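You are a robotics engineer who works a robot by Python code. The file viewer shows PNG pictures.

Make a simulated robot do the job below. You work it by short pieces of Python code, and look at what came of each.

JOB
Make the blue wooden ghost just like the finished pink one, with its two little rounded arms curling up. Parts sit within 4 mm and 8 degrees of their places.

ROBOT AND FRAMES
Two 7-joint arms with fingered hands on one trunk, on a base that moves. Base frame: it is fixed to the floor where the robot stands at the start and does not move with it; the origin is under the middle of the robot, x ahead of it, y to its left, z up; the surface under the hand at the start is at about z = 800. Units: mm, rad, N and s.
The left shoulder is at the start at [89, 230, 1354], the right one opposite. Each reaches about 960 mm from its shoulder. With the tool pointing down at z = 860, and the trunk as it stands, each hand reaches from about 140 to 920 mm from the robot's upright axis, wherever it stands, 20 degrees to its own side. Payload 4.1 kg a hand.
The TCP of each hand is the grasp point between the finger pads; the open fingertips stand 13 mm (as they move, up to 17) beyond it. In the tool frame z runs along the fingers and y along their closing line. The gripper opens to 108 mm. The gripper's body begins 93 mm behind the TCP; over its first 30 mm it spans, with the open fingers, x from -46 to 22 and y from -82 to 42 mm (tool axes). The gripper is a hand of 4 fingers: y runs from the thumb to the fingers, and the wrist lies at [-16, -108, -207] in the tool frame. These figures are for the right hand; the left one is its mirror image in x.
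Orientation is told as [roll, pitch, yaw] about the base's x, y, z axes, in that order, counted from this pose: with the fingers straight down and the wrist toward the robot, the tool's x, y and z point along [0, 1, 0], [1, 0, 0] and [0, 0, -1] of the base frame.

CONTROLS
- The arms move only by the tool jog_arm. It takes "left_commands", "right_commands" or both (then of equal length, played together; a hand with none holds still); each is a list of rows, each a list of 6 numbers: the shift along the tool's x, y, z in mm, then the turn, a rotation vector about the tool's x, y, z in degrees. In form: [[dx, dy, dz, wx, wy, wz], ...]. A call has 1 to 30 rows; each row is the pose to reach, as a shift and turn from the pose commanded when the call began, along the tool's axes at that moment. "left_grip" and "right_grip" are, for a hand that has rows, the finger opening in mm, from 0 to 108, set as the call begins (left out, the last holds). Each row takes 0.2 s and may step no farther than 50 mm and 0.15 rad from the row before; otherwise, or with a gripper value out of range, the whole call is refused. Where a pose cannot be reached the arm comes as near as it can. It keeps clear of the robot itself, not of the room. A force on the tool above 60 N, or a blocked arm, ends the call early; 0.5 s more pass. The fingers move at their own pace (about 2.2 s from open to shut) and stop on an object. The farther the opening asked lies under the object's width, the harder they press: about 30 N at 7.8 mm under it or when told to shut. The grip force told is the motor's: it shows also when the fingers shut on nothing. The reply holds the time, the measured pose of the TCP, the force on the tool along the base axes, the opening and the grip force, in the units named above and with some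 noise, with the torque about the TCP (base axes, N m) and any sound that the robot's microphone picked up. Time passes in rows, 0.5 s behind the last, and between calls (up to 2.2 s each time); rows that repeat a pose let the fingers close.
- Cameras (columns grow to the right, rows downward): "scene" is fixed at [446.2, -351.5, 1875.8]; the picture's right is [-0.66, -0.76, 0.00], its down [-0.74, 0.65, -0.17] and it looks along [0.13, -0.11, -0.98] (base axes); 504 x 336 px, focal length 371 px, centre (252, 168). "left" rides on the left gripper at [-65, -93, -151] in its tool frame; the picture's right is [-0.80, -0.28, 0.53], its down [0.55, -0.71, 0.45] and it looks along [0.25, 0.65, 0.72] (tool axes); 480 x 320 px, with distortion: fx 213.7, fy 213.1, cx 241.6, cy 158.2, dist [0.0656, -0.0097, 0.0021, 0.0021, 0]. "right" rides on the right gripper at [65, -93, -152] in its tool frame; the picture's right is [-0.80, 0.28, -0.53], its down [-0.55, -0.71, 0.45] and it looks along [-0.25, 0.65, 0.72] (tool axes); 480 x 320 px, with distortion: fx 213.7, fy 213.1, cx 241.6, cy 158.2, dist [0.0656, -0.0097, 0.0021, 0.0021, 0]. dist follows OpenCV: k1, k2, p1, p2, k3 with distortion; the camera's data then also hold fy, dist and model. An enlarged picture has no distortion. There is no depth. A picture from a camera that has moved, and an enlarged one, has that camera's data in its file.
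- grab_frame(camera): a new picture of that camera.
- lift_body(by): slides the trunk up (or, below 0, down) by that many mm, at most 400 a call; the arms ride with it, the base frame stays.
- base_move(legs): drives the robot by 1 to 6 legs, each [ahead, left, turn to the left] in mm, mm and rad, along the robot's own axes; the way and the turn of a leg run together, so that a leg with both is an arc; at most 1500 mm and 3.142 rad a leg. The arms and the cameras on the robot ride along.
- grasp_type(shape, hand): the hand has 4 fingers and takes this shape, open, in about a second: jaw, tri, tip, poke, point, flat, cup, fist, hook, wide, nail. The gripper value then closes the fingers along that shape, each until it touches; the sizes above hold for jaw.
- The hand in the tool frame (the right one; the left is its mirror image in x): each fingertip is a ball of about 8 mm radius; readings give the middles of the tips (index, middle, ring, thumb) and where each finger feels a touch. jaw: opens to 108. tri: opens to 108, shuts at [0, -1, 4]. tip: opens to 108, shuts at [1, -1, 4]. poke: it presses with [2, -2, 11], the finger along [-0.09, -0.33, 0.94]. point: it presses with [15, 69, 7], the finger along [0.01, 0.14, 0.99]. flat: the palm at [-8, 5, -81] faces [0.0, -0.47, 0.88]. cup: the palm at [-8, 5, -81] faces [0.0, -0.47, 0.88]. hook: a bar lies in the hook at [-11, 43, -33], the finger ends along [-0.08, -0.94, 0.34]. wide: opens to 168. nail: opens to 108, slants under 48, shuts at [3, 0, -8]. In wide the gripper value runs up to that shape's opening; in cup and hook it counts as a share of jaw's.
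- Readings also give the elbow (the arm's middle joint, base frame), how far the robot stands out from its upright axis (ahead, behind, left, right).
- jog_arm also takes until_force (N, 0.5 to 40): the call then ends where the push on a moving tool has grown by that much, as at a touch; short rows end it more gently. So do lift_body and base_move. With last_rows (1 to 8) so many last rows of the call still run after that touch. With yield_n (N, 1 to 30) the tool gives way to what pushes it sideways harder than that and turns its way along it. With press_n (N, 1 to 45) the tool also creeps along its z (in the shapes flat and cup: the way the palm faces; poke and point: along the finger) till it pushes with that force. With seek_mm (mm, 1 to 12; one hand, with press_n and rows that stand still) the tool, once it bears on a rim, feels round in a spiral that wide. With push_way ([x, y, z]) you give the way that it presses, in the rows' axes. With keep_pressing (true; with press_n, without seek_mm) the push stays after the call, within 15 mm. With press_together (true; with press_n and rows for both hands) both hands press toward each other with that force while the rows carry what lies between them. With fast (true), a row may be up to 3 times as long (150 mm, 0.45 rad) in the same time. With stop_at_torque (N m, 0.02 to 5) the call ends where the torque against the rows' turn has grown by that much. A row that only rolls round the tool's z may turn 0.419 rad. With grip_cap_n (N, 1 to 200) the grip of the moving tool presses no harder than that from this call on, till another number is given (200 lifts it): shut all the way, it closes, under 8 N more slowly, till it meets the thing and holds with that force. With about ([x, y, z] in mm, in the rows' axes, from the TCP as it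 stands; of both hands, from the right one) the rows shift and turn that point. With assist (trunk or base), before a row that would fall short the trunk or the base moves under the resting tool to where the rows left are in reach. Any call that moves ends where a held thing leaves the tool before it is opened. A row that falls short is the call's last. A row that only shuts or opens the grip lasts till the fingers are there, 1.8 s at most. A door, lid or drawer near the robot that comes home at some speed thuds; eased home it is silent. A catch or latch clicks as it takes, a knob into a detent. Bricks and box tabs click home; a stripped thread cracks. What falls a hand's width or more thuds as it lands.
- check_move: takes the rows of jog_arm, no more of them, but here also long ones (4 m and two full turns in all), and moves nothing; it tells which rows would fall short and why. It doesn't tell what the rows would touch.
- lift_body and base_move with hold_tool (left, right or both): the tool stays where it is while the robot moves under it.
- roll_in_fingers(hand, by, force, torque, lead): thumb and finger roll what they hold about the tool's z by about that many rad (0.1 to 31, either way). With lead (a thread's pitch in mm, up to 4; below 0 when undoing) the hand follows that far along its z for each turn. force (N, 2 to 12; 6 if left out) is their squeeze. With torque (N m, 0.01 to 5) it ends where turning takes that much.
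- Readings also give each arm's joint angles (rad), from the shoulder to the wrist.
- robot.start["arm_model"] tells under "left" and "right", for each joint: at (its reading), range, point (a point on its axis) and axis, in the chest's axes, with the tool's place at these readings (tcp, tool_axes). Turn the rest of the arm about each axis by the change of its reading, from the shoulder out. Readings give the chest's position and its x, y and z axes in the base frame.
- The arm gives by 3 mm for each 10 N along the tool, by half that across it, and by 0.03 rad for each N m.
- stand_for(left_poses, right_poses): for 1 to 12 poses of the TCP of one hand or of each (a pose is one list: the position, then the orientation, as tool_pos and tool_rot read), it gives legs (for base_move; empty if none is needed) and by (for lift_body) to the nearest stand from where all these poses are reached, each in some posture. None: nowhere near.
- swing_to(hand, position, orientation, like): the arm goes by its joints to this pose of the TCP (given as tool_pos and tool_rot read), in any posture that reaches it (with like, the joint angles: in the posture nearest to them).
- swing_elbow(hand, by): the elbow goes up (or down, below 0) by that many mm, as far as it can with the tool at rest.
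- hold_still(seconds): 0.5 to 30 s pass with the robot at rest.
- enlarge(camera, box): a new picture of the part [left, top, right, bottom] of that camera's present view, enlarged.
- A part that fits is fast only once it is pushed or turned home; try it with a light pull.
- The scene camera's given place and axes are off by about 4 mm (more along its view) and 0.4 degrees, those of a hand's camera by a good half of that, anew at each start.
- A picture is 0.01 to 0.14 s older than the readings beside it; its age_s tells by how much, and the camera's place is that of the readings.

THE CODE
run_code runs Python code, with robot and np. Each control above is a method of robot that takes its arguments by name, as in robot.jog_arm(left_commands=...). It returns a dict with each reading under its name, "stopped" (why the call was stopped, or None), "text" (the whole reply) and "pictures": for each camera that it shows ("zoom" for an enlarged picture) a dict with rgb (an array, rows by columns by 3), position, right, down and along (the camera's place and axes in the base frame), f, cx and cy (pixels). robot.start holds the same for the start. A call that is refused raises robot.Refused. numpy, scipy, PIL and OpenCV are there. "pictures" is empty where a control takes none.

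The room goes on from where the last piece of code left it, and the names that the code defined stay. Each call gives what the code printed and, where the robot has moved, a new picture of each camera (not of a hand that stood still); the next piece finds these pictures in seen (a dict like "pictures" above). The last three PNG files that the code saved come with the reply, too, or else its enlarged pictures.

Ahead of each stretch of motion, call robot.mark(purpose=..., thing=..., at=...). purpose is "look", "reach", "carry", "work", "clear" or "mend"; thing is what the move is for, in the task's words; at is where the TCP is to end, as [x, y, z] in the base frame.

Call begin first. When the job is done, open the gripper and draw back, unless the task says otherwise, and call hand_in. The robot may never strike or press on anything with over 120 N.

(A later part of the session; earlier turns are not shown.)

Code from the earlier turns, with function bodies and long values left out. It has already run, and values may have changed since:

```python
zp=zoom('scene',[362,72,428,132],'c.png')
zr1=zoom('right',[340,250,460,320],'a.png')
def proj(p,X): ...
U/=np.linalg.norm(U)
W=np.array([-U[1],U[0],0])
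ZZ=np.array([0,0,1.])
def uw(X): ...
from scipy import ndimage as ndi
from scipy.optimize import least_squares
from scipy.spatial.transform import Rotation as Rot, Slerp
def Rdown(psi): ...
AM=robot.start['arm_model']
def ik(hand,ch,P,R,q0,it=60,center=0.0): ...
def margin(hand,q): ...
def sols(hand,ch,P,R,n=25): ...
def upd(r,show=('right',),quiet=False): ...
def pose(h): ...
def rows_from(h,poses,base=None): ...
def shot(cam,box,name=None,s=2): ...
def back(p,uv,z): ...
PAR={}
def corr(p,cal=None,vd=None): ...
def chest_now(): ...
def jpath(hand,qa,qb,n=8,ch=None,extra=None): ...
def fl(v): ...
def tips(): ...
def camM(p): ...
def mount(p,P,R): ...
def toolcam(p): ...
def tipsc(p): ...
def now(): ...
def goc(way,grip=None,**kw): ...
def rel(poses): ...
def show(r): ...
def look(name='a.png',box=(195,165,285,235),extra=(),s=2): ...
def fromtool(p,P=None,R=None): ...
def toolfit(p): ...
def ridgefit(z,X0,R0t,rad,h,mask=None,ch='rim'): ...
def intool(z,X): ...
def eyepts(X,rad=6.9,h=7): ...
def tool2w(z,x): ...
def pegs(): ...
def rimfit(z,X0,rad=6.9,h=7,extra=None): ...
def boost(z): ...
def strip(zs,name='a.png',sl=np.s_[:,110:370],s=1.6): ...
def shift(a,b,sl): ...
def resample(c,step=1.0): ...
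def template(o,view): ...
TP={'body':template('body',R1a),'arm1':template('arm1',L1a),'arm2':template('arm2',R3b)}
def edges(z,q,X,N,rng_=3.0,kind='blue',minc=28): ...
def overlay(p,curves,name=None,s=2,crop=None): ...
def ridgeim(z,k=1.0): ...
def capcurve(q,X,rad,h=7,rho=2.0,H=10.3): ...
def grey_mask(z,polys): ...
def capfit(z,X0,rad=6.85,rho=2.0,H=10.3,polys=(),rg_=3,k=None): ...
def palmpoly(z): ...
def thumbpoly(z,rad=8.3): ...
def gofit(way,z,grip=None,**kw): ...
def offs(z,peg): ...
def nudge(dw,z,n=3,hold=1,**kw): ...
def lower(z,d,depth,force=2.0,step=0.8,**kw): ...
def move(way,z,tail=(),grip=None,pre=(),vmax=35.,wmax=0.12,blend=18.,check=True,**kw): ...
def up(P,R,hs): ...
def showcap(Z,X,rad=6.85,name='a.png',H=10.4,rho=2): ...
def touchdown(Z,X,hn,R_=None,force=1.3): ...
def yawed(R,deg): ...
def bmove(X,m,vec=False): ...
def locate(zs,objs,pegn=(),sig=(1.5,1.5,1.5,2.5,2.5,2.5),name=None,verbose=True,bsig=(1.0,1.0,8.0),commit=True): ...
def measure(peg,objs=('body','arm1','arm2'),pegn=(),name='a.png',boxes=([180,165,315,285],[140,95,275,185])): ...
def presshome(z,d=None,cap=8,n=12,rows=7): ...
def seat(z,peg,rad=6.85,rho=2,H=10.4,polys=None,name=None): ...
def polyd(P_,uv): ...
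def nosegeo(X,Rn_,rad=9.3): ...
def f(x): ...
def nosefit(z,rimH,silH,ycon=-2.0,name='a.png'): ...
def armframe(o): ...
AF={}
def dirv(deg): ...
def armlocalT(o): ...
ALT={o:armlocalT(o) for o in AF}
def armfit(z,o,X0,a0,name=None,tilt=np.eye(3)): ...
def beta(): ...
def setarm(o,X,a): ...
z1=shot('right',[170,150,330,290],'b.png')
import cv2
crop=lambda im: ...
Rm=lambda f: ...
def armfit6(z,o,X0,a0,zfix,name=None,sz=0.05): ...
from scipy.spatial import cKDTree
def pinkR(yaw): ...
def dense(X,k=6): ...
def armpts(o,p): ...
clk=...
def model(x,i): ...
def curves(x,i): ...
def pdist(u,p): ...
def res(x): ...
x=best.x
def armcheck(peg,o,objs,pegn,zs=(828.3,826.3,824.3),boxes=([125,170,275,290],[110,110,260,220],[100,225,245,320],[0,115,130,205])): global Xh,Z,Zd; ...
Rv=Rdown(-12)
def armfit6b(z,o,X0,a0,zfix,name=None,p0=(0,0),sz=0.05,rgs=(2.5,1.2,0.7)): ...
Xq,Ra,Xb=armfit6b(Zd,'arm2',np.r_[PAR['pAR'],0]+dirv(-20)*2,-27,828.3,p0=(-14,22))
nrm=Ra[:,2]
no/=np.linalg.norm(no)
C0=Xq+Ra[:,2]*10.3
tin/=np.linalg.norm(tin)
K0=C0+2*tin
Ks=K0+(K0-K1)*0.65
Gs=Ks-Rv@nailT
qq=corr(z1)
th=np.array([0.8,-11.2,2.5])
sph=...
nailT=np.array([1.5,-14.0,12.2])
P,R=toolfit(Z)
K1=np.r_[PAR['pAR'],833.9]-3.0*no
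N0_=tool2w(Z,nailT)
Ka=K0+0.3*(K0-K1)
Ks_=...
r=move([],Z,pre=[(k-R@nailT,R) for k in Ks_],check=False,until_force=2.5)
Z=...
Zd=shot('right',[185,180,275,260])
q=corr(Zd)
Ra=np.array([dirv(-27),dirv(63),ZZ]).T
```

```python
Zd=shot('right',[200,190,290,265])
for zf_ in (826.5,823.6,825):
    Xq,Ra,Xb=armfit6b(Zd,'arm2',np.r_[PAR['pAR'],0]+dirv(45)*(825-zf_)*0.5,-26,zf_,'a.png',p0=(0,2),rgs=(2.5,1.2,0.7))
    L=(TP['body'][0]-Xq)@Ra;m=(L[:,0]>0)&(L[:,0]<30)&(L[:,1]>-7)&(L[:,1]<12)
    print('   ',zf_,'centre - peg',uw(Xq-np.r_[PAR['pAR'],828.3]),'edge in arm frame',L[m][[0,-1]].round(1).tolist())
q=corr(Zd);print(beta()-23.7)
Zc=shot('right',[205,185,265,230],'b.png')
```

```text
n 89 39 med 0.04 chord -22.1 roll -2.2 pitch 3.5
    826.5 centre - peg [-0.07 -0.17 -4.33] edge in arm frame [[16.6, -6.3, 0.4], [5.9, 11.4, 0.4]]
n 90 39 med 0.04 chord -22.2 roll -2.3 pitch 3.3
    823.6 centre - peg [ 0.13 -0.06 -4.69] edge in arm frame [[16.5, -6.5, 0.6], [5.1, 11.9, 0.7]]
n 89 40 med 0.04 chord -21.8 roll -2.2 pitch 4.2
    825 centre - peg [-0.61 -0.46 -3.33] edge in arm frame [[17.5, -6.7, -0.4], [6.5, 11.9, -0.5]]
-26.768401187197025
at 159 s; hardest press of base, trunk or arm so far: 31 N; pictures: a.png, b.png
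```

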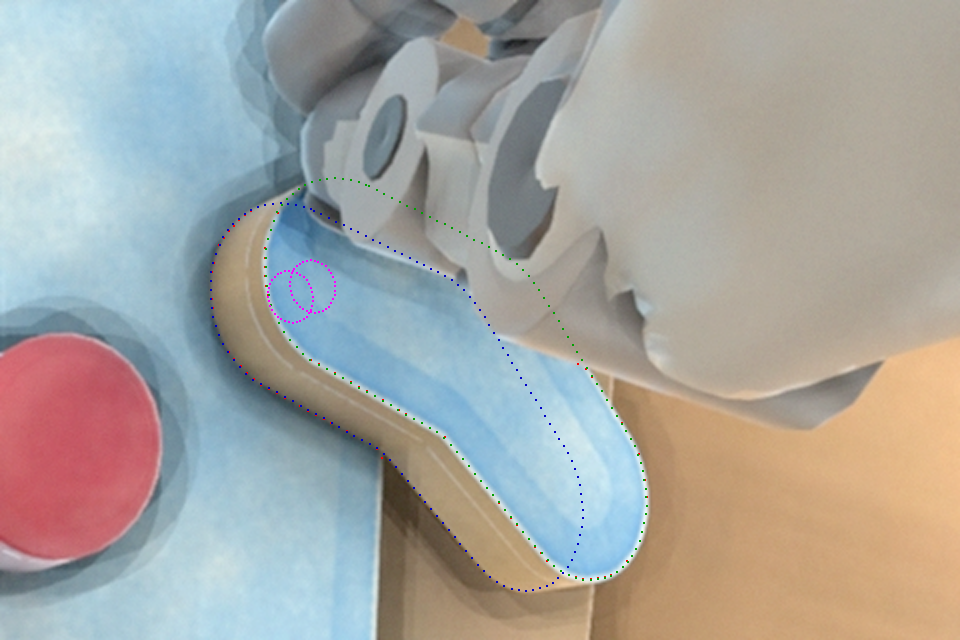

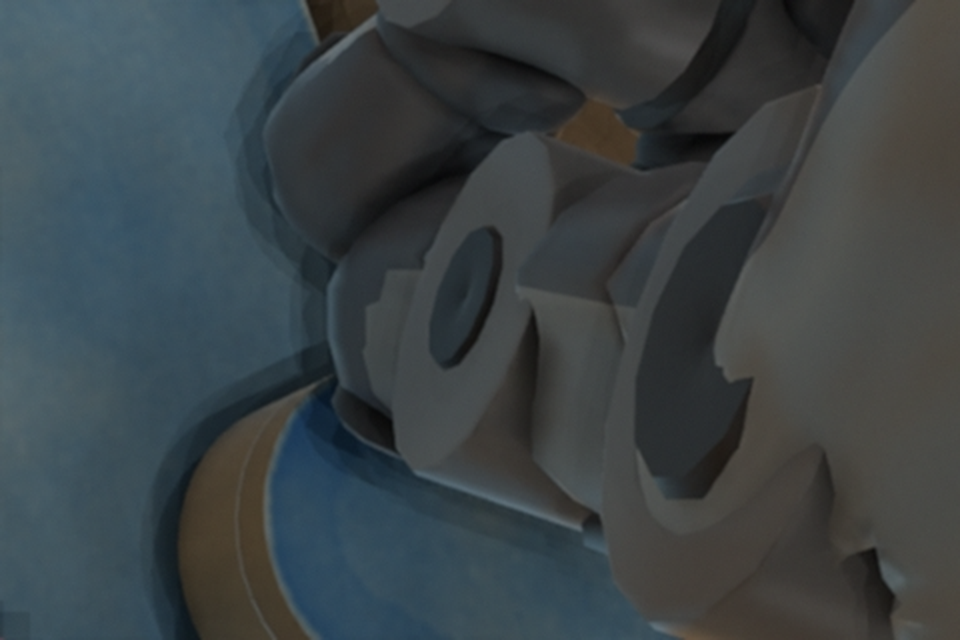

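```python
qc=corr(Zc);pk=np.r_[PAR['pAR'],834.6]
for px in [(338,400),(350,428),(392,450)]:
    X=back(qc,np.array([px])/2.,834.6)[0];print(px,uw(X-pk),intool(Zc,X))
Kc=back(qc,np.array([[350,415]])/2.,834.6)[0];rr=Kc-pk;tt=np.cross(rr,ZZ);tt/=np.linalg.norm(tt)
print('r',uw(rr),'t',uw(tt),uw(np.cross(U,W)))
nailT=intool(Zc,Kc)
```

```text
(338, 400) [-5.09  5.92  0.  ] [ 3.7  -8.68 10.48]
(350, 428) [-4.    4.48  0.  ] [ 2.33 -9.87 10.49]
(392, 450) [-0.97  3.99  0.  ] [-0.73 -9.71 10.48]
r [-4.14  5.26  0.  ] t [0.79 0.62 0.  ] [0. 0. 1.]
at 159 s; hardest press of base, trunk or arm so far: 31 N; pictures: none, as the robot has not moved
```

```python
robot.mark(purpose='work',thing='ghost arm',at=fl(pose('right')[0]))
P,R=toolfit(Z)
r=upd(robot.jog_arm(right_commands=[fl(np.r_[R.T@tt*k,0,0,0]) for k in (0,0,0.3,0.6,0.8,0.8)],press_n=1.5));show(r);print(r['right_fingertips'],r.get('right_touch'))
def armnow(peg,o,objs,pegn,a0,box=[200,190,290,265],zf_=823.9,boxes=([125,170,275,290],[110,110,260,220],[100,225,245,320],[0,115,130,205])):
    global Z,Zd
    Z,d=measure(peg,objs=objs,pegn=pegn,boxes=boxes,name=None);Zd=shot('right',box)
    Xq,Ra,Xb=armfit6b(Zd,o,np.r_[PAR[peg],0],a0,zf_,'a.png',p0=(0,1),sz=0.5);print('centre - peg',uw(Xq-np.r_[PAR[peg],823.56]),'beta',beta(),'nail - peg',uw(tool2w(Z,nailT)-np.r_[PAR[peg],0]))
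armnow('pAR','arm2',('body','arm1'),('pAL',),-24)
```

```text
t 161.1 stopped: None
  right uwz [-101.04  912.85  842.2 ] rp [0.4  0.46] psi -11.7 F [-0.17 -0.25  1.7 ] M [-0.01 -0.01  0.03] w 0.2 gf 12.0
   q [ 0.88  1.1  -1.36  2.14  0.61 -1.7   2.31] elb [ 219.  879. 1131.]
  extra {"right joints allow a turn about the tool's z of": [0.873, -2.094], 'heard': 'snap', 'hardest press of base, trunk or arm so far': '31 N', 'stops so far': 2}
   cam-tool uwz [-102.52  911.75  843.86] rp [0.31 0.56] psi -11.50 tips [10.0, 4.2, 4.8] [2.1, -2.5, 1.6]
[[10.0, 4.2, 4.8], [-10.2, 1.1, 2.7], [-26.7, -4.6, -71.0], [2.1, -2.5, 1.6]] None
locate: n {'body': 485, 'arm1': 186} rms mm 0.13 d [-0.61 -2.25  1.69 -2.18  7.5   4.61] bias -0.23 body moved [0.02 0.03] mrad 0.1
held - peg top (u,w,z) [-9.76 12.    4.27]
n 87 38 med 0.04 chord -22.0 roll -0.5 pitch -0.2
centre - peg [ 0.24 -0.14 -0.3 ] beta -3.063494134504078 nail - peg [ -4.06   5.25 833.4 ]
at 161 s; hardest press of base, trunk or arm so far: 31 N; pictures: scene, a.png
```

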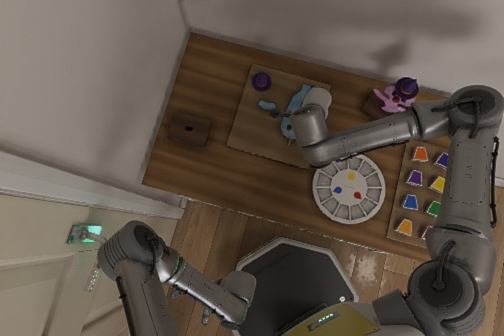

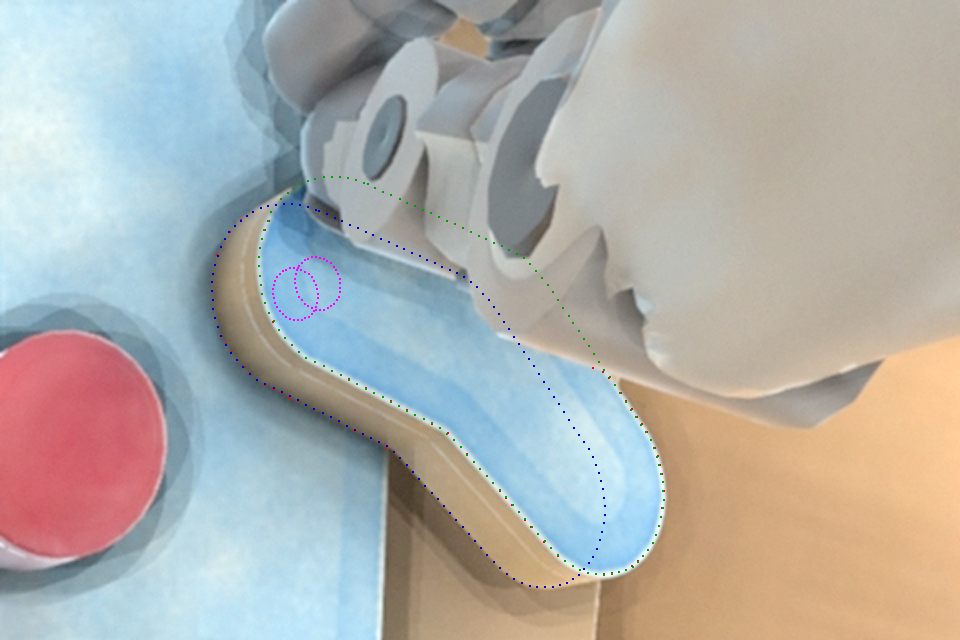

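```python
def ridgepts(z,uv,nrm,rg=2.5):
    a=np.asarray(z['rgb']).astype(np.float32);g=cv2.GaussianBlur(a[...,1],(0,0),0.5)
    t=np.arange(-rg-2,rg+2.01,0.1);S_=uv[:,None]+t[None,:,None]*nrm[:,None]
    v=ndi.map_coordinates(g,[S_[...,1]-.5,S_[...,0]-.5],order=3,mode='nearest')
    rd=v[:,20:-20]-np.maximum(v[:,:-40],v[:,40:]);k=rd.argmax(1);sc=rd.max(1)
    out=[]
    for i in range(len(uv)):
        w=v[i,k[i]+8:k[i]+33];kk=k[i]+8+w.argmax();out.append(S_[i,kk])
    ok=(sc>5)&(uv[:,0]>5)&(uv[:,1]>5)&(uv[:,0]<g.shape[1]-5)&(uv[:,1]<g.shape[0]-5)
    return np.array(out),ok
VW={'zp':zp,'zr1':zr1};xx=x.copy()
def fitridge(xx,sym=False):
    for it in range(3):
        dat=[]
        for i,(k,z) in enumerate(VW.items()):
            q=corr(z);c=curves(xx,i)
            for n in c:
                u=proj(q,c[n]);t=np.roll(u,-1,0)-np.roll(u,1,0);t/=np.linalg.norm(t,axis=1)[:,None];nr=np.c_[t[:,1],-t[:,0]]
                p,ok=ridgepts(z,u,nr,2.0 if it==0 else 1.2)
                ck=np.array(clk[k][n])/2.;ok&=cKDTree(ck).query(u)[0]<14
                dat.append((i,k,n,p[ok]))
        def f(y):
            o=[pdist(proj(corr(VW[k]),curves(y,i)[n]),p)/0.35 for i,k,n,p in dat]
            return np.concatenate(o+[y[10:16]/8,y[16:19]/8,[(y[4]-24)/.4,y[5]/.4,(y[7]+24)/.4,y[8]/.4]]+([[(y[6]+y[9]-180)/.05]] if sym else []))
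        s=least_squares(f,xx,loss='cauchy');xx=s.x
    C=np.linalg.inv(s.jac.T@s.jac);print([(k,n,len(p)) for i,k,n,p in dat],'cost %.1f'%s.cost,'arm2',xx[4:7],'arm1',xx[7:10],'sd',np.sqrt(np.diag(C))[[6,9]],'yaw',xx[3],'z',xx[2])
    return xx,dat
x1,dat=fitridge(xx);x2,dat=fitridge(x1,True)
for i,(k,z) in enumerate(VW.items()): overlay(z,[(p,(0,255,0)) for j,_,n,p in dat if j==i],'ab'[i]+'.png',2)
```

```text
[('zp', 'body', 142), ('zp', 'arm2', 111), ('zp', 'arm1', 91), ('zr1', 'body', 40), ('zr1', 'arm2', 67), ('zr1', 'arm1', 35)] cost 95.6 arm2 [ 24.69   0.02 -24.17] arm1 [-24.07   0.11 205.28] sd [0.24 0.34] yaw -110.17564211037872 z 897.6452768463317
[('zp', 'body', 143), ('zp', 'arm2', 112), ('zp', 'arm1', 93), ('zr1', 'body', 40), ('zr1', 'arm2', 66), ('zr1', 'arm1', 35)] cost 100.1 arm2 [ 24.8   -0.09 -24.44] arm1 [-23.93   0.02 204.44] sd [0.19 0.19] yaw -109.96291155875834 z 897.7681106922037
at 161 s; hardest press of base, trunk or arm so far: 31 N; pictures: a.png, b.png
```

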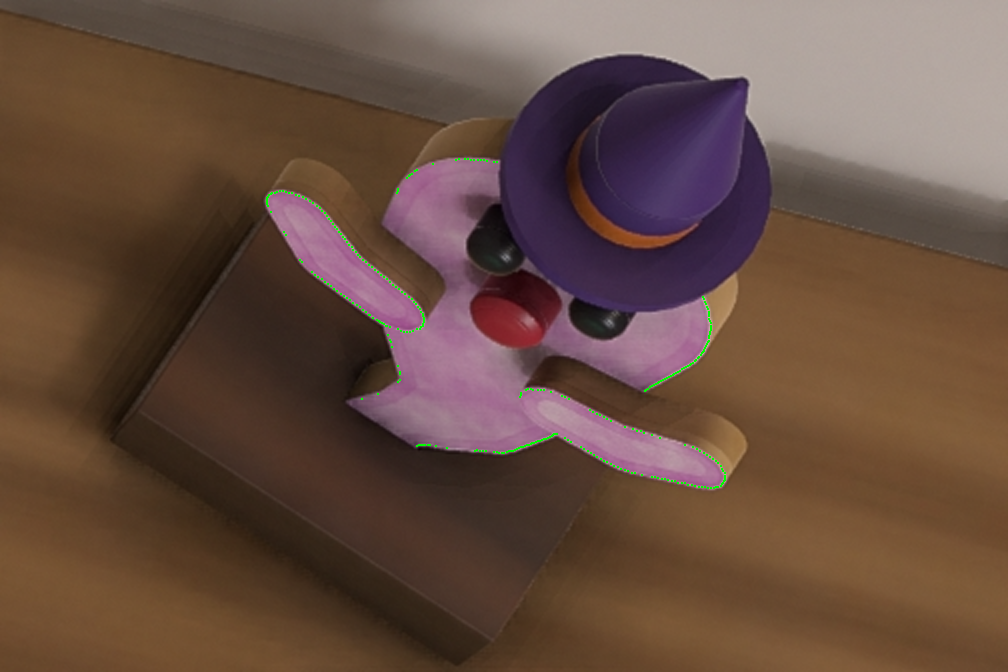

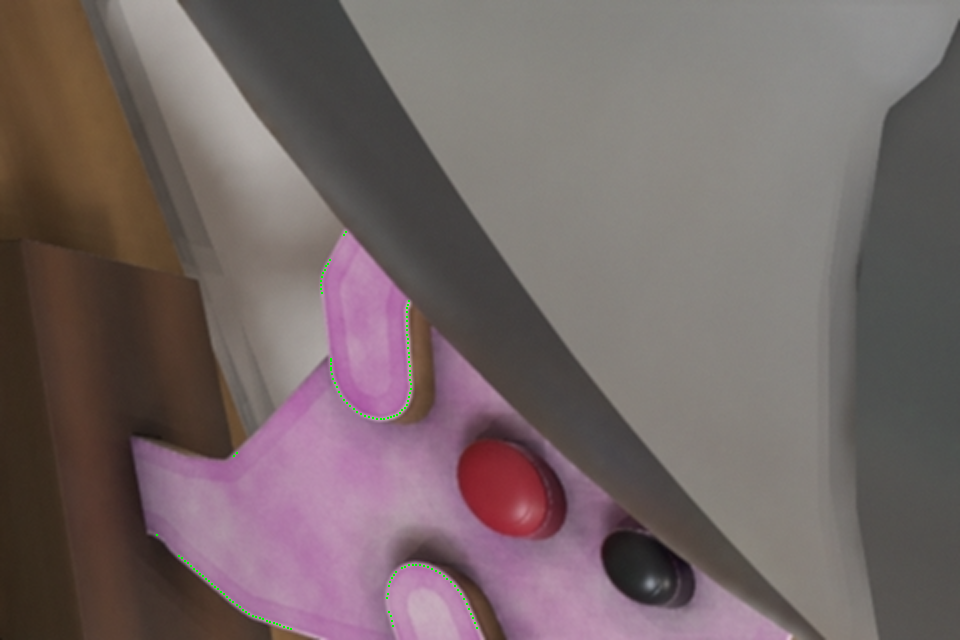

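```python
print([ (j['range']) for j in robot.start['arm_model']['right']['joints']] if 'joints' in robot.start['arm_model']['right'] else robot.start['arm_model']['right'].keys())
Xa,aa=AF['arm1'];hl=np.array([0.2,16.3,12.8])
Rp=Rdown(aa+85);Gp=Xa-Rp@hl
P,R=pose('right')
for ps_ in (-60,-68,-74):
    Rq=Rdown(ps_);Gq=np.r_[PAR['pAL'],823.6]-Rq@hl
    c=robot.check_move(right_commands=rows_from('right',[(Gp+[0,0,30],Rp),(Gp,Rp),(Gp+[0,0,40],Rp),((Gp+Gq)/2+[0,0,35],Rdown(5)),(Gq+[0,0,25],Rq),(Gq,Rq)]));print(ps_,c['text'])
```

```text
dict_keys(['at', 'range', 'point', 'axis', 'slides', 'tcp', 'tool_axes'])
-60 every row is in reach
right fingertips at the last pose, as now bent (base frame): [[651.0, -653.0, 831.0], [635.0, -640.0, 833.0], [622.0, -627.0, 907.0], [647.0, -642.0, 834.0]]
-68 right hand would fall short: row 5, 6 (row 5: joint 6, 7 at its end (1 is at the shoulder); short by 4.0 mm and 0.157 rad; another posture of the arm reaches the last pose; with assist the robot looks for a place from which the rows are in reach)
right fingertips at the last pose, as now bent (base frame): [[652.0, -655.0, 831.0], [637.0, -640.0, 833.0], [626.0, -626.0, 907.0], [650.0, -644.0, 834.0]]
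-74 right hand would fall short: row 5, 6 (row 5: joint 6, 7 at its end (1 is at the shoulder); short by 6.0 mm and 0.262 rad; another posture of the arm reaches the last pose; with assist the robot looks for a place from which the rows are in reach)
right fingertips at the last pose, as now bent (base frame): [[652.0, -656.0, 831.0], [639.0, -640.0, 833.0], [630.0, -625.0, 907.0], [651.0, -645.0, 834.0]]
at 161 s; hardest press of base, trunk or arm so far: 31 N; pictures: scene
```

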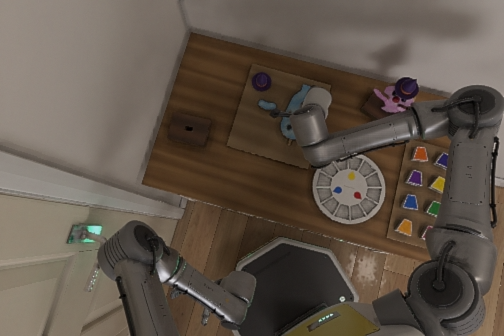

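```python
print(np.array(AM['right']['range']).T)
ch=chest_now()
def fam(P,R,n=40,k=6):
    S_=sols('right',ch,P,R,n);o=[]
    for q,pp in S_:
        if all(np.abs(q-a).max()>0.5 for a in o):
            o.append(q);print('   ',q.round(2),'margin %.2f'%margin('right',q),'elb',uw(pp[3]@ch[1].T+ch[0] if np.linalg.norm(pp[3])<700 else pp[3]).round())
        if len(o)>=k: break
    return o
print('pick 85');fam(Gp,Rp)
for ps_ in (-74,):
    Rq=Rdown(ps_);Gq=np.r_[PAR['pAL'],823.6]-Rq@hl;print('place',ps_);fam(Gq,Rq,60,8)
for ps_ in (130,167):
    print('pick',ps_);fam(Gp,Rdown(ps_))
```

```text
[[-1.15 -0.4  -2.57  0.03 -2.86 -2.01 -3.  ]
 [ 2.97  2.57  2.57  2.51  2.86  2.01  3.  ]]
pick 85
    [ 0.55  0.85 -0.69  1.81  0.93 -1.01  0.12] margin 0.70 elb [-649. -556. 1016.]
    [ 1.12  1.13 -1.64  1.82  0.87 -0.42  0.67] margin 0.69 elb [-663. -625. 1189.]
    [ 0.41  0.25 -0.03  1.75  0.6  -1.54 -0.39] margin 0.47 elb [-481. -508.  895.]
    [ 1.42  1.06 -2.13  1.52 -0.67  0.07  2.39] margin 0.43 elb [-620. -657. 1251.]
    [ 1.43  1.06 -2.19  1.65 -0.02 -0.06  1.75] margin 0.38 elb [-621. -656. 1255.]
    [ 1.62 -0.23  2.21  1.49 -0.82 -1.35 -1.89] margin 0.17 elb [-200. -631. 1188.]
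place -74
    [ 1.38  0.74 -1.73  1.21 -1.63  1.69 -0.31] margin 0.31 elb [-509. -699. 1207.]
pick 130
    [ 0.8   0.84 -0.85  1.08 -1.32  1.19  1.77] margin 0.82 elb [-612. -619. 1067.]
    [ 1.3   0.97 -1.97  1.22 -0.32  0.73  1.36] margin 0.59 elb [-601. -666. 1209.]
    [ 0.62  0.39  0.14  1.1  -2.19  1.74  1.68] margin 0.27 elb [-507. -582.  957.]
    [ 1.6  -0.06  2.44  1.5   1.9   1.58  0.4 ] margin 0.13 elb [-252. -664. 1196.]
    [ 1.56  0.87 -2.47  1.36  0.33  0.64  0.93] margin 0.10 elb [-552. -687. 1270.]
pick 167
    [ 1.28  0.78 -1.9   0.84 -0.49  1.29  0.93] margin 0.67 elb [-537. -687. 1173.]
    [ 1.23  0.81 -1.44  1.14  2.25 -1.3  -1.76] margin 0.61 elb [-548. -684. 1175.]
    [ 0.93  0.64 -0.77  0.72 -1.46  1.66  1.13] margin 0.34 elb [-532. -656. 1069.]
    [ 1.45 -0.01  2.1   0.73 -1.32 -1.8  -2.61] margin 0.21 elb [-288. -673. 1155.]
    [1.58 0.04 2.44 1.18 1.47 1.65 0.1 ] margin 0.12 elb [-288. -681. 1197.]
    [ 1.49  0.7  -2.46  0.95  0.04  1.18  0.7 ] margin 0.10 elb [-499. -702. 1228.]
at 161 s; hardest press of base, trunk or arm so far: 31 N; pictures: none, as the robot has not moved
```

```python
Rq=Rdown(-74);Gq=np.r_[PAR['pAL'],823.6]-Rq@hl
qa,e,_=ik('right',ch,Gp+[0,0,45],Rp,np.array([1.12,1.13,-1.64,1.82,0.87,-0.42,0.67]),50);print(qa,e)
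for q0 in ([1.38,0.74,-1.73,1.21,-1.63,1.69,-0.31],[1.53,0.69,-2.25,1.22,-1.3,1.5,-0.3]):
    qb,e,_=ik('right',ch,Gq+[0,0,35],Rq,np.array(q0),50);print(qb,e)
    jpath('right',qa,qb,8)
ps=[(Gp+[0,0,30],Rp),(Gp,Rp),(Gp+[0,0,40],Rp)]+[(Gp+(Gq-Gp)*f+[0,0,35]-W*30*np.sin(np.pi*f),Rdown(85+201*f)) for f in np.linspace(0.1,1,10)]+[(Gq,Rq)]
print(robot.check_move(right_commands=rows_from('right',ps))['text'])
```

```text
[ 1.21  1.18 -1.66  1.89  0.96 -0.46  0.65] 0.00015355899376727448
[ 1.43  0.78 -1.72  1.26 -1.6   1.73 -0.31] 2.8516689688967703e-05
0.00 tcp [-221.  909.  868.] elb [ 197.  893. 1223.] wr [-112.  915. 1075.] cam [-134.  835. 1020.] z [-0.  0. -1.]
0.12 tcp [-298.  906.  919.] elb [ 176.  894. 1221.] wr [-140.  912. 1092.] cam [-151.  843. 1021.] z [-0.3   0.21 -0.93]
0.25 tcp [-347.  870.  962.] elb [ 155.  894. 1220.] wr [-165.  903. 1105.] cam [-167.  852. 1019.] z [-0.57  0.26 -0.78]
0.38 tcp [-364.  815.  979.] elb [ 134.  892. 1220.] wr [-186.  890. 1112.] cam [-185.  864. 1016.] z [-0.76  0.16 -0.63]
0.50 tcp [-350.  767.  965.] elb [ 113.  890. 1221.] wr [-206.  875. 1114.] cam [-204.  877. 1015.] z [-0.82 -0.03 -0.57]
0.62 tcp [-312.  747.  928.] elb [  92.  886. 1222.] wr [-222.  863. 1110.] cam [-224.  890. 1015.] z [-0.75 -0.22 -0.63]
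0.75 tcp [-262.  766.  886.] elb [  71.  881. 1224.] wr [-238.  854. 1101.] cam [-243.  903. 1015.] z [-0.56 -0.3  -0.78]
0.88 tcp [-210.  822.  861.] elb [  50.  875. 1226.] wr [-252.  850. 1090.] cam [-260.  918. 1017.] z [-0.29 -0.22 -0.93]
1.00 tcp [-166.  899.  871.] elb [  30.  868. 1229.] wr [-266.  853. 1078.] cam [-273.  935. 1023.] z [-0.  0. -1.]
[ 1.65  0.7  -2.17  1.26 -1.29  1.47 -0.34] 0.0005290306846899013
0.00 tcp [-221.  909.  868.] elb [ 197.  893. 1223.] wr [-112.  915. 1075.] cam [-134.  835. 1020.] z [-0.  0. -1.]
0.12 tcp [-288.  907.  902.] elb [ 170.  894. 1226.] wr [-141.  910. 1084.] cam [-149.  841. 1013.] z [-0.24  0.21 -0.95]
0.25 tcp [-336.  877.  929.] elb [ 143.  893. 1231.] wr [-167.  900. 1090.] cam [-164.  850. 1005.] z [-0.47  0.29 -0.83]
0.38 tcp [-357.  831.  939.] elb [ 116.  890. 1238.] wr [-191.  887. 1094.] cam [-180.  862.  998.] z [-0.66  0.24 -0.71]
0.50 tcp [-351.  785.  927.] elb [  89.  886. 1246.] wr [-212.  872. 1094.] cam [-199.  876.  996.] z [-0.75  0.08 -0.65]
0.62 tcp [-318.  762.  898.] elb [  63.  879. 1256.] wr [-229.  860. 1091.] cam [-219.  890.  997.] z [-0.72 -0.1  -0.69]
0.75 tcp [-268.  773.  867.] elb [  37.  870. 1267.] wr [-243.  851. 1086.] cam [-240.  903. 1002.] z [-0.55 -0.21 -0.81]
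0.88 tcp [-213.  822.  852.] elb [  13.  859. 1279.] wr [-255.  848. 1081.] cam [-258.  918. 1010.] z [-0.3  -0.18 -0.94]
1.00 tcp [-166.  898.  871.] elb [ -11.  846. 1291.] wr [-265.  853. 1078.] cam [-273.  935. 1023.] z [-0.  0. -1.]
right hand would fall short: row 8, 9, 10, 11, 12, 13, 14 (row 8: joint 6, 7 at its end (1 is at the shoulder); short by 3.0 mm and 2.077 rad; another posture of the arm reaches the last pose; with assist the robot looks for a place from which the rows are in reach)
right fingertips at the last pose, as now bent (base frame): [[652.0, -656.0, 831.0], [639.0, -640.0, 833.0], [630.0, -625.0, 907.0], [651.0, -645.0, 834.0]]
at 161 s; hardest press of base, trunk or arm so far: 31 N; pictures: scene
```

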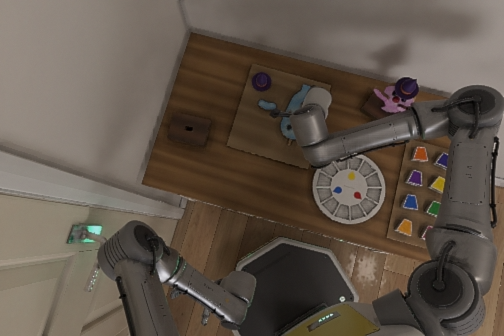

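```python
Xq,Ra,Xb=armfit6b(Zd,'arm2',np.r_[PAR['pAR'],0],-22,823.6,p0=(0,0));ARM2REL=-22.0-beta()
Xa,aa=AF['arm1'];TX=lambda d:Rot.from_euler('x',d,degrees=True).as_matrix()
Rp=Rdown(aa+85)@TX(-0.8);hl=np.array([0.2,16.3,13.0]);Gp=Xa-Rp@hl
P,R=toolfit(Z);Rm=lambda f:Slerp([0,1],Rot.from_matrix(np.array([R,Rp])))(f).as_matrix()
robot.mark(purpose='reach',thing='ghost arm',at=fl(Gp))
r=move([(P+[0,0,22],Rm(0.05)),(Gp+[0,0,40],Rm(0.93)),(Gp+[0,0,22],Rp)],Z,pre=[(P+[0,0,5],R)],tail=up(Gp,Rp,[18.5,17]),grip=61,vmax=35.,wmax=0.135,blend=16.)
print(r['right_fingertips'])
Z=shot('right',[150,130,320,290],'b.png')
```

```text
n 87 38 med 0.04 chord -21.9 roll -0.4 pitch 0.0
t 165.2 stopped: None
  right uwz [-221.16  908.06  840.2 ] rp [ 0.   -0.97] psi 84.8 F [0.15 0.75 0.3 ] M [-0.02  0.02 -0.01] w 59.4 gf 0.1
   q [ 1.15  1.16 -1.69  1.86  0.8  -0.4   0.75] elb [ 196.  894. 1205.]
  extra {"right joints allow a turn about the tool's z of": [2.618, -0.175], 'hardest press of base, trunk or arm so far': '31 N', 'stops so far': 2}
   cam-tool uwz [-220.31  908.44  839.75] rp [ 0.03 -0.96] psi 84.97 tips [10.0, 38.2, 3.9] [-3.6, -38.0, 2.8]
[[10.0, 38.2, 3.9], [-9.0, 37.9, 3.7], [-26.9, -7.8, -59.2], [-3.6, -38.0, 2.8]]
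at 165 s; hardest press of base, trunk or arm so far: 31 N; pictures: scene, right, b.png
```

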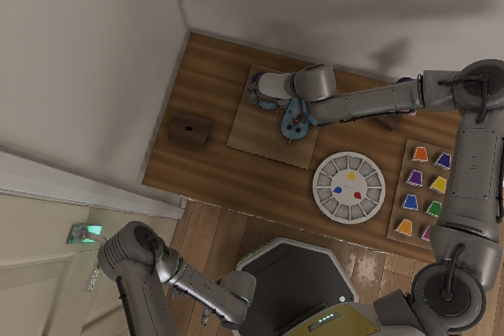

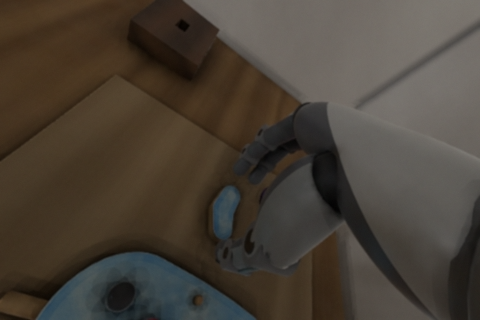

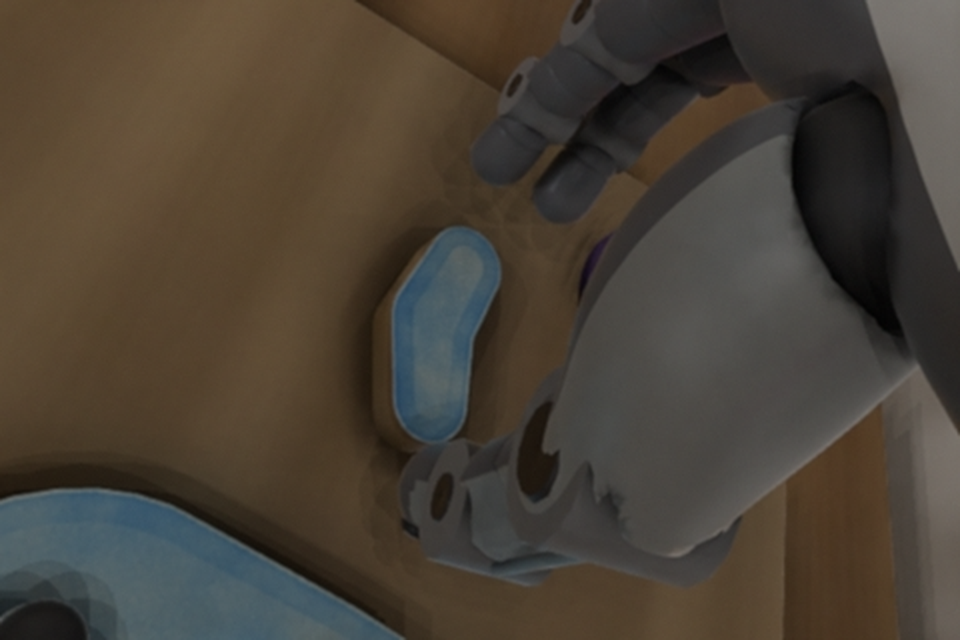

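```python
Zx=shot('right',[30,225,260,320]);
locate([Z,Zx],['body','arm1'],pegn=[(Zx,'pAL')],name='a.png')
Xa,aa=armfit(Z,'arm1',*AF['arm1']);setarm('arm1',Xa,aa);print(intool(Z,Xa),uw(Xa),aa,uw(toolfit(Z)[0]))
zs_=shot('scene',[262,85,337,150],'b.png')
```

```text
locate: n {'body': 242, 'arm1': 265} rms mm 0.13 d [ 0.56 -1.13  0.37 -3.29  0.65  2.88] bias -0.15 body moved [0.56 0.24] mrad 3.1
armfit n 132 median mm 0.08 shift [0.09 0.  ] turn 0.4
[ 0.33 15.95 29.98] [-237.34  909.89  810.39] 0.21575653875704845 [-220.98  908.74  840.12]
at 165 s; hardest press of base, trunk or arm so far: 31 N; pictures: a.png, b.png
```

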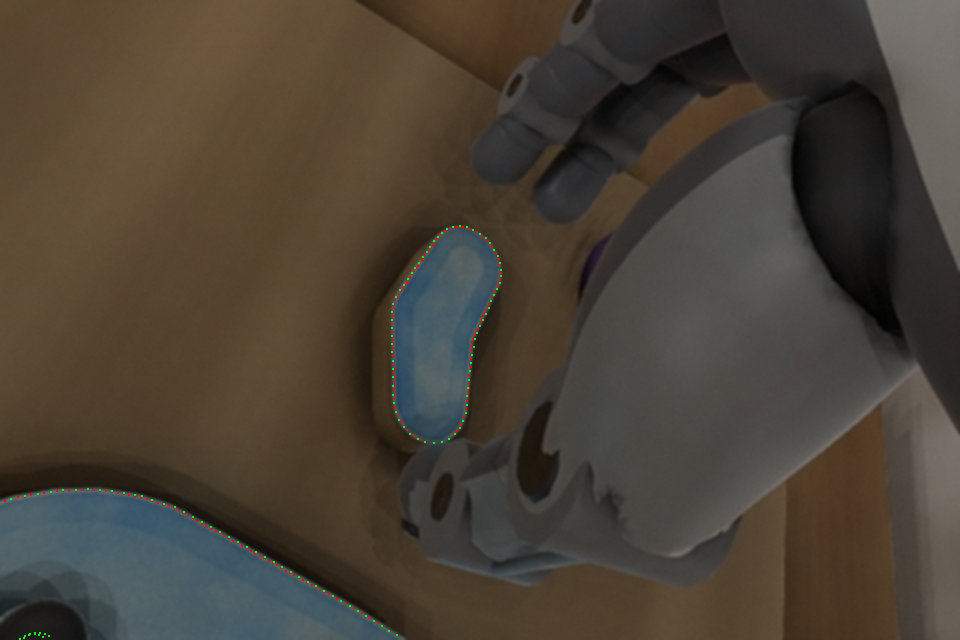

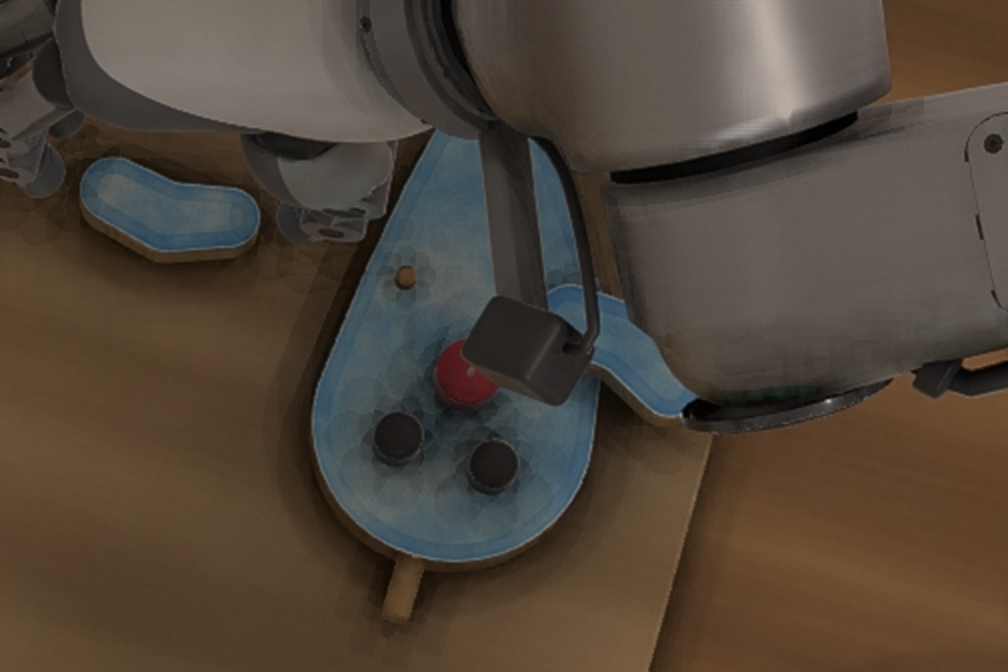

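```python
Rp=Rdown(aa+85.7)@TX(-0.8);hl=np.array([0.4,17.7,12.5])
r=touchdown(Z,Xa,hl,Rp,force=2.0);print(r['right_fingertips'],r.get('right_touch'))
Z=shot('right',[150,130,320,290],'b.png');Zx=shot('right',[30,225,260,320])
locate([Z,Zx],['body','arm1'],pegn=[(Zx,'pAL')])
Xa,aa=armfit(Z,'arm1',*AF['arm1']);P,R=toolfit(Z);print(intool(Z,Xa),uw(Xa),aa,uw(P))
print('ball heights',[round((P+R@np.array(t))[2]-810.4,2) for t in r['right_fingertips']])
```

```text
t 168.1 stopped: stopped in row 12 (right hand): the force on the tool changed by as much as was asked; the commanded pose now lies on the row's line, as far along as the tool got
  right uwz [-219.44  908.45  820.9 ] rp [-0.29 -1.03] psi 86.1 F [-0.67 -0.27 -0.2 ] M [-0.01 -0.01  0.  ] w 60.5 gf 0.1
   q [ 1.12  1.14 -1.69  1.82  0.79 -0.37  0.73] elb [ 194.  893. 1196.]
  extra {'right_touch': [None, None, None, [0.0, -42.9, 13.1]], "right joints allow a turn about the tool's z of": [2.618, -0.175], 'hardest press of base, trunk or arm so far': '31 N', 'stops so far': 2, 'stopped in row 12 (right hand)': "the force on the tool changed by as much as was asked; the commanded pose now lies on the row's line, as far along as the tool got"}
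   cam-tool uwz [-219.    908.41  820.86] rp [-0.31 -0.86] psi 86.26 tips [10.0, 38.2, 3.9] [-3.6, -38.0, 2.8]
[[10.0, 38.2, 3.9], [-9.0, 37.9, 3.7], [-26.9, -7.8, -59.2], [-3.6, -38.0, 2.8]] [None, None, None, [0.0, -42.9, 13.1]]
locate: n {'body': 241, 'arm1': 255} rms mm 0.13 d [ 1.01 -1.26 -0.44 -1.57 -1.47  0.32] bias -0.18 body moved [0.05 0.56] mrad 4.4
armfit n 126 median mm 0.14 shift [-0.13  0.15] turn -0.1
[-0.43 17.85 11.9 ] [-237.48  910.03  810.39] 0.07722678969927843 [-219.55  908.37  822.05]
ball heights [np.float64(8.2), np.float64(8.48), np.float64(70.87), np.float64(8.37)]
at 168 s; hardest press of base, trunk or arm so far: 31 N; pictures: scene, right, b.png
```

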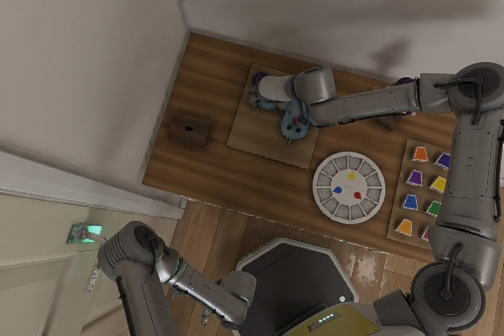

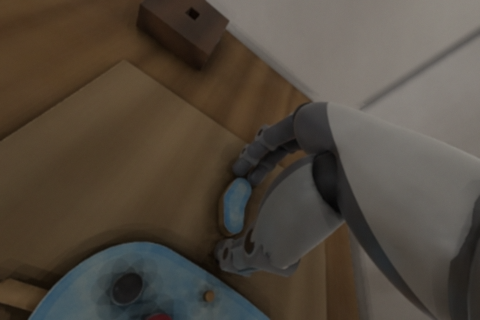

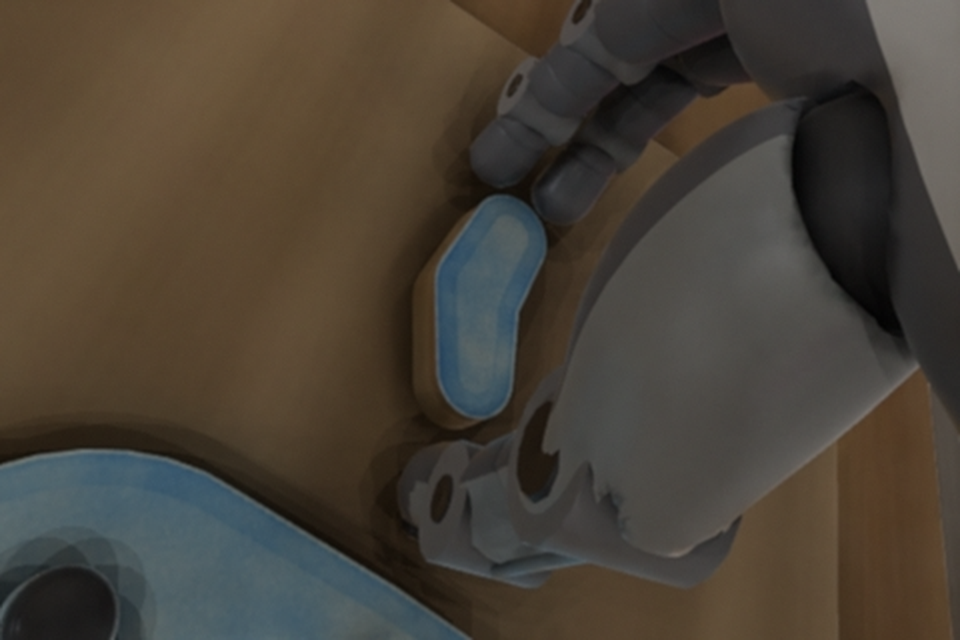

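```python
r=upd(robot.jog_arm(right_commands=[[0,0,0.0,0,0,0]]*6,right_grip=0.0,grip_cap_n=2.5));show(r)
print(r['right_fingertips'],r.get('right_touch'),r.get('right_mean force'))
Z=shot('right',[150,130,320,290],'b.png');Zx=shot('right',[30,225,260,320])
locate([Z,Zx],['body'],pegn=[(Zx,'pAL')])
Zd=shot('right',[180,165,290,250])
Xa,aa=armfit(Zd,'arm1',*AF['arm1'],name='a.png');P,R=toolfit(Z);print(intool(Z,Xa),uw(Xa),aa,uw(P))
print('ball heights',[round((P+R@np.array(t))[2]-810.4,2) for t in r['right_fingertips']])
```

```text
t 170.1 stopped: None
  right uwz [-219.31  906.17  820.6 ] rp [-0.29 -0.97] psi 86.1 F [ 0.3  -0.09  2.6 ] M [ 0.01 -0.06 -0.02] w 46.2 gf 2.2
   q [ 1.12  1.14 -1.69  1.83  0.79 -0.38  0.73] elb [ 194.  893. 1196.]
  extra {'left_mean force': [-0.16, 0.21, 0.27], 'right_mean force': [-0.26, -0.11, 1.34], 'right_touch': [[4.2, 23.4, 3.7], [-6.5, 23.3, 3.7], None, [-1.3, -30.1, 7.6]], "right joints allow a turn about the tool's z of": [2.618, -0.175], 'hardest press of base, trunk or arm so far': '31 N', 'stops so far': 2}
   cam-tool uwz [-219.55  907.99  822.45] rp [-0.29 -0.92] psi 86.23 tips [10.3, 28.1, 3.5] [-3.4, -33.2, 2.1]
[[10.3, 28.1, 3.5], [-9.5, 29.5, 3.9], [-27.5, -7.5, -64.0], [-3.4, -33.2, 2.1]] [[4.2, 23.4, 3.7], [-6.5, 23.3, 3.7], None, [-1.3, -30.1, 7.6]] [-0.26, -0.11, 1.34]
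locate: n {'body': 241} rms mm 0.13 d [ 0.08 -0.57 -0.59  0.32 -0.16  0.32] bias -0.09 body moved [0.02 0.16] mrad -0.2
armfit n 102 median mm 0.09 shift [2.2  0.76] turn -0.4
[-2.02 15.46 13.04] [-235.15  910.64  810.39] -0.1345227275666144 [-219.65  907.54  823.16]
ball heights [np.float64(9.68), np.float64(9.39), np.float64(76.76), np.float64(10.14)]
at 170 s; hardest press of base, trunk or arm so far: 31 N; pictures: scene, right, b.png, a.png
```

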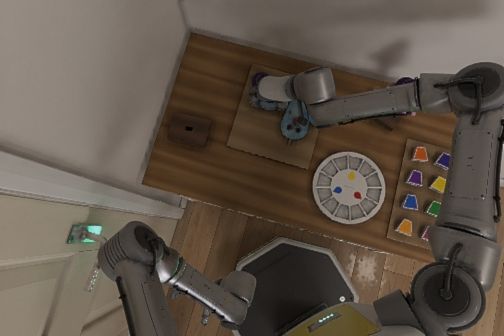

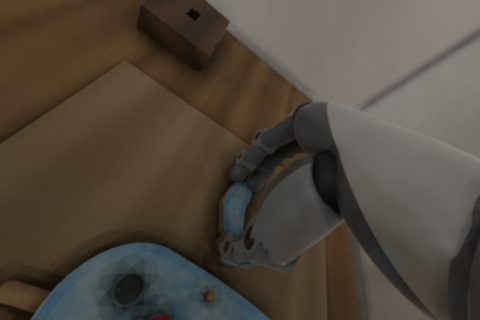

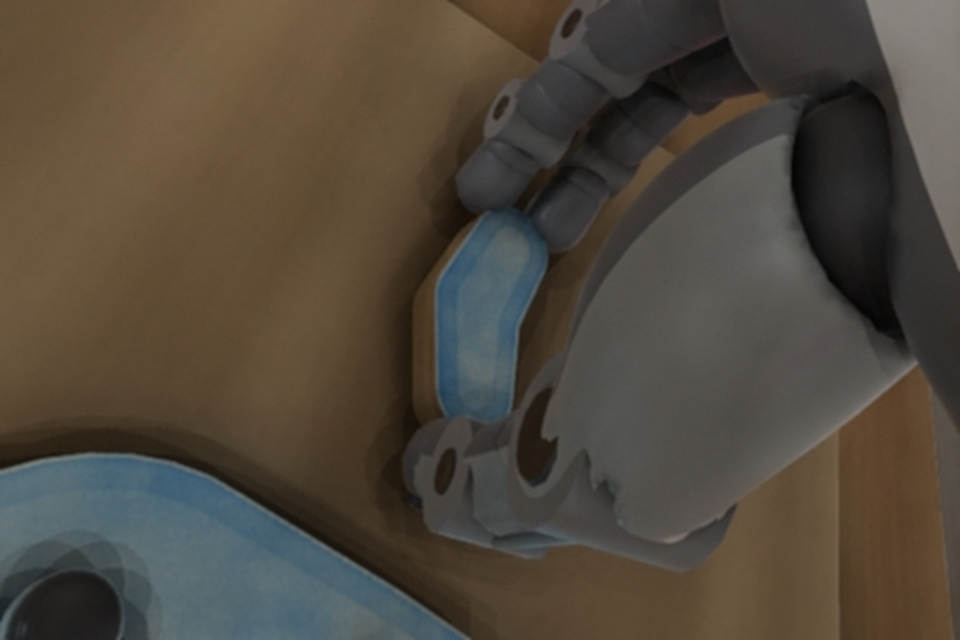

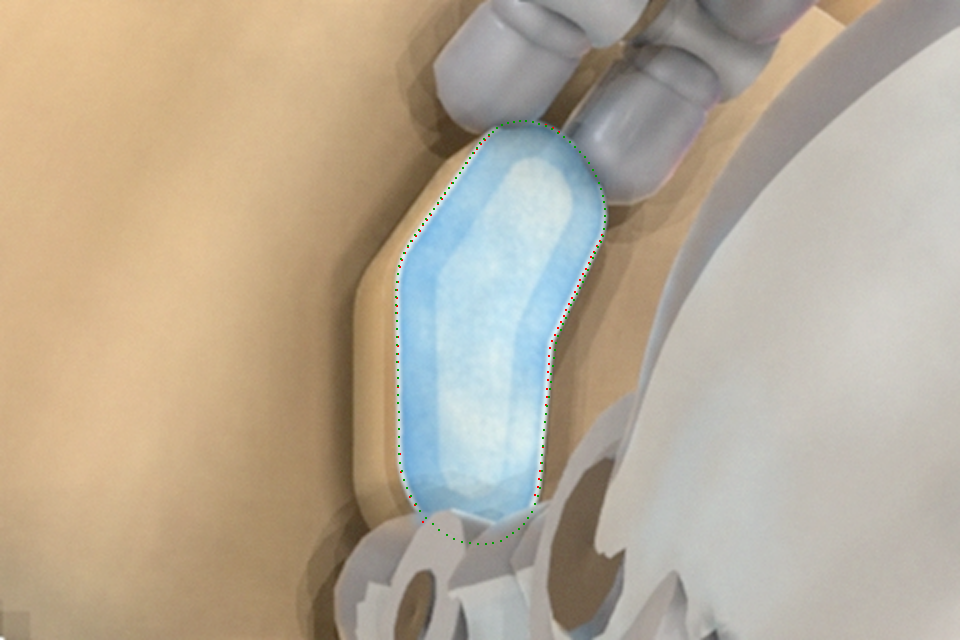

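```python
Z0=Z;Zd0=Zd
P,R=toolfit(Z)
robot.mark(purpose='carry',thing='ghost arm',at=fl(P+[0,0,14]))
r=move([],Z,pre=up(P,R,[1.5,4,7,10,13,14]),check=False)
print(r['right_fingertips'],r.get('right_touch'))
Z=shot('right',[150,130,320,290]);Zx=shot('right',[30,225,260,320]);Zd=shot('right',[180,165,290,250])
locate([Z,Zx],['body'],pegn=[(Zx,'pAL')])
def armtool(z,o,h0,a_t,name=None,sz=0.4):
    """pose of the held arm in the tool frame; depth from h0"""
    P,R=toolfit(z);X=tool2w(z,h0);Ra=R@a_t;a_=np.degrees(np.arctan2(Ra[:,0]@W,Ra[:,0]@U))
    Xq,Ra,Xb=armfit6b(z,o,X,a_,X[2],name,p0=(0,0),sz=sz,rgs=(1.5,1.0,0.7));h=intool(z,Xq);print('   in tool',h,'tip',intool(z,Xq+Ra[:,0]*33.9));return h,R.T@Ra
R0_=toolfit(Zd0)[1];hR=R0_.T@np.array([dirv(aa),dirv(aa+90),ZZ]).T;v=intool(Zd0,Xa)-intool(Zd0,corr(Zd0)['position']);h0=intool(Zd0,Xa)+v*(12.5-13.04)/v[2]
h1,hR1=armtool(Zd0,'arm1',h0,hR,sz=0.05);h2,hR2=armtool(Zd,'arm1',h0,hR,'a.png',sz=0.05)
```

```text
t 171.5 stopped: None
  right uwz [-218.43  908.85  835.8 ] rp [-0.29 -1.03] psi 86.1 F [ 0.38 -0.87  0.5 ] M [-0.05 -0.02  0.03] w 46.0 gf 2.3
   q [ 1.15  1.15 -1.69  1.85  0.81 -0.38  0.72] elb [ 196.  895. 1210.]
  extra {'right_touch': [[5.1, 24.2, 3.7], [-6.3, 24.1, 4.3], None, [-3.2, -27.0, 2.2]], "right joints allow a turn about the tool's z of": [2.618, -0.175], 'hardest press of base, trunk or arm so far': '31 N', 'stops so far': 2}
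   cam-tool uwz [-219.28  908.75  837.37] rp [-0.27 -1.07] psi 86.26 tips [10.3, 28.1, 3.5] [-3.4, -33.2, 2.1]
[[10.3, 28.1, 3.5], [-9.5, 29.5, 3.9], [-27.5, -7.5, -64.0], [-3.4, -33.2, 2.1]] [[5.1, 24.2, 3.7], [-6.3, 24.1, 4.3], None, [-3.2, -27.0, 2.2]]
locate: n {'body': 247} rms mm 0.13 d [-0.08 -0.36  0.37  0.45 -0.18  0.41] bias -0.09 body moved [0.21 0.06] mrad 0.2
n 100 0 med 0.04 chord 0.2 roll -2.1 pitch 0.8
   in tool [-1.35 15.32 12.52] tip [ -3.7  -18.5   12.46]
n 100 0 med 0.05 chord 0.3 roll -2.3 pitch 1.2
   in tool [-1.27 15.33 12.51] tip [ -3.63 -18.49  12.58]
at 172 s; hardest press of base, trunk or arm so far: 31 N; pictures: scene, right, a.png
```

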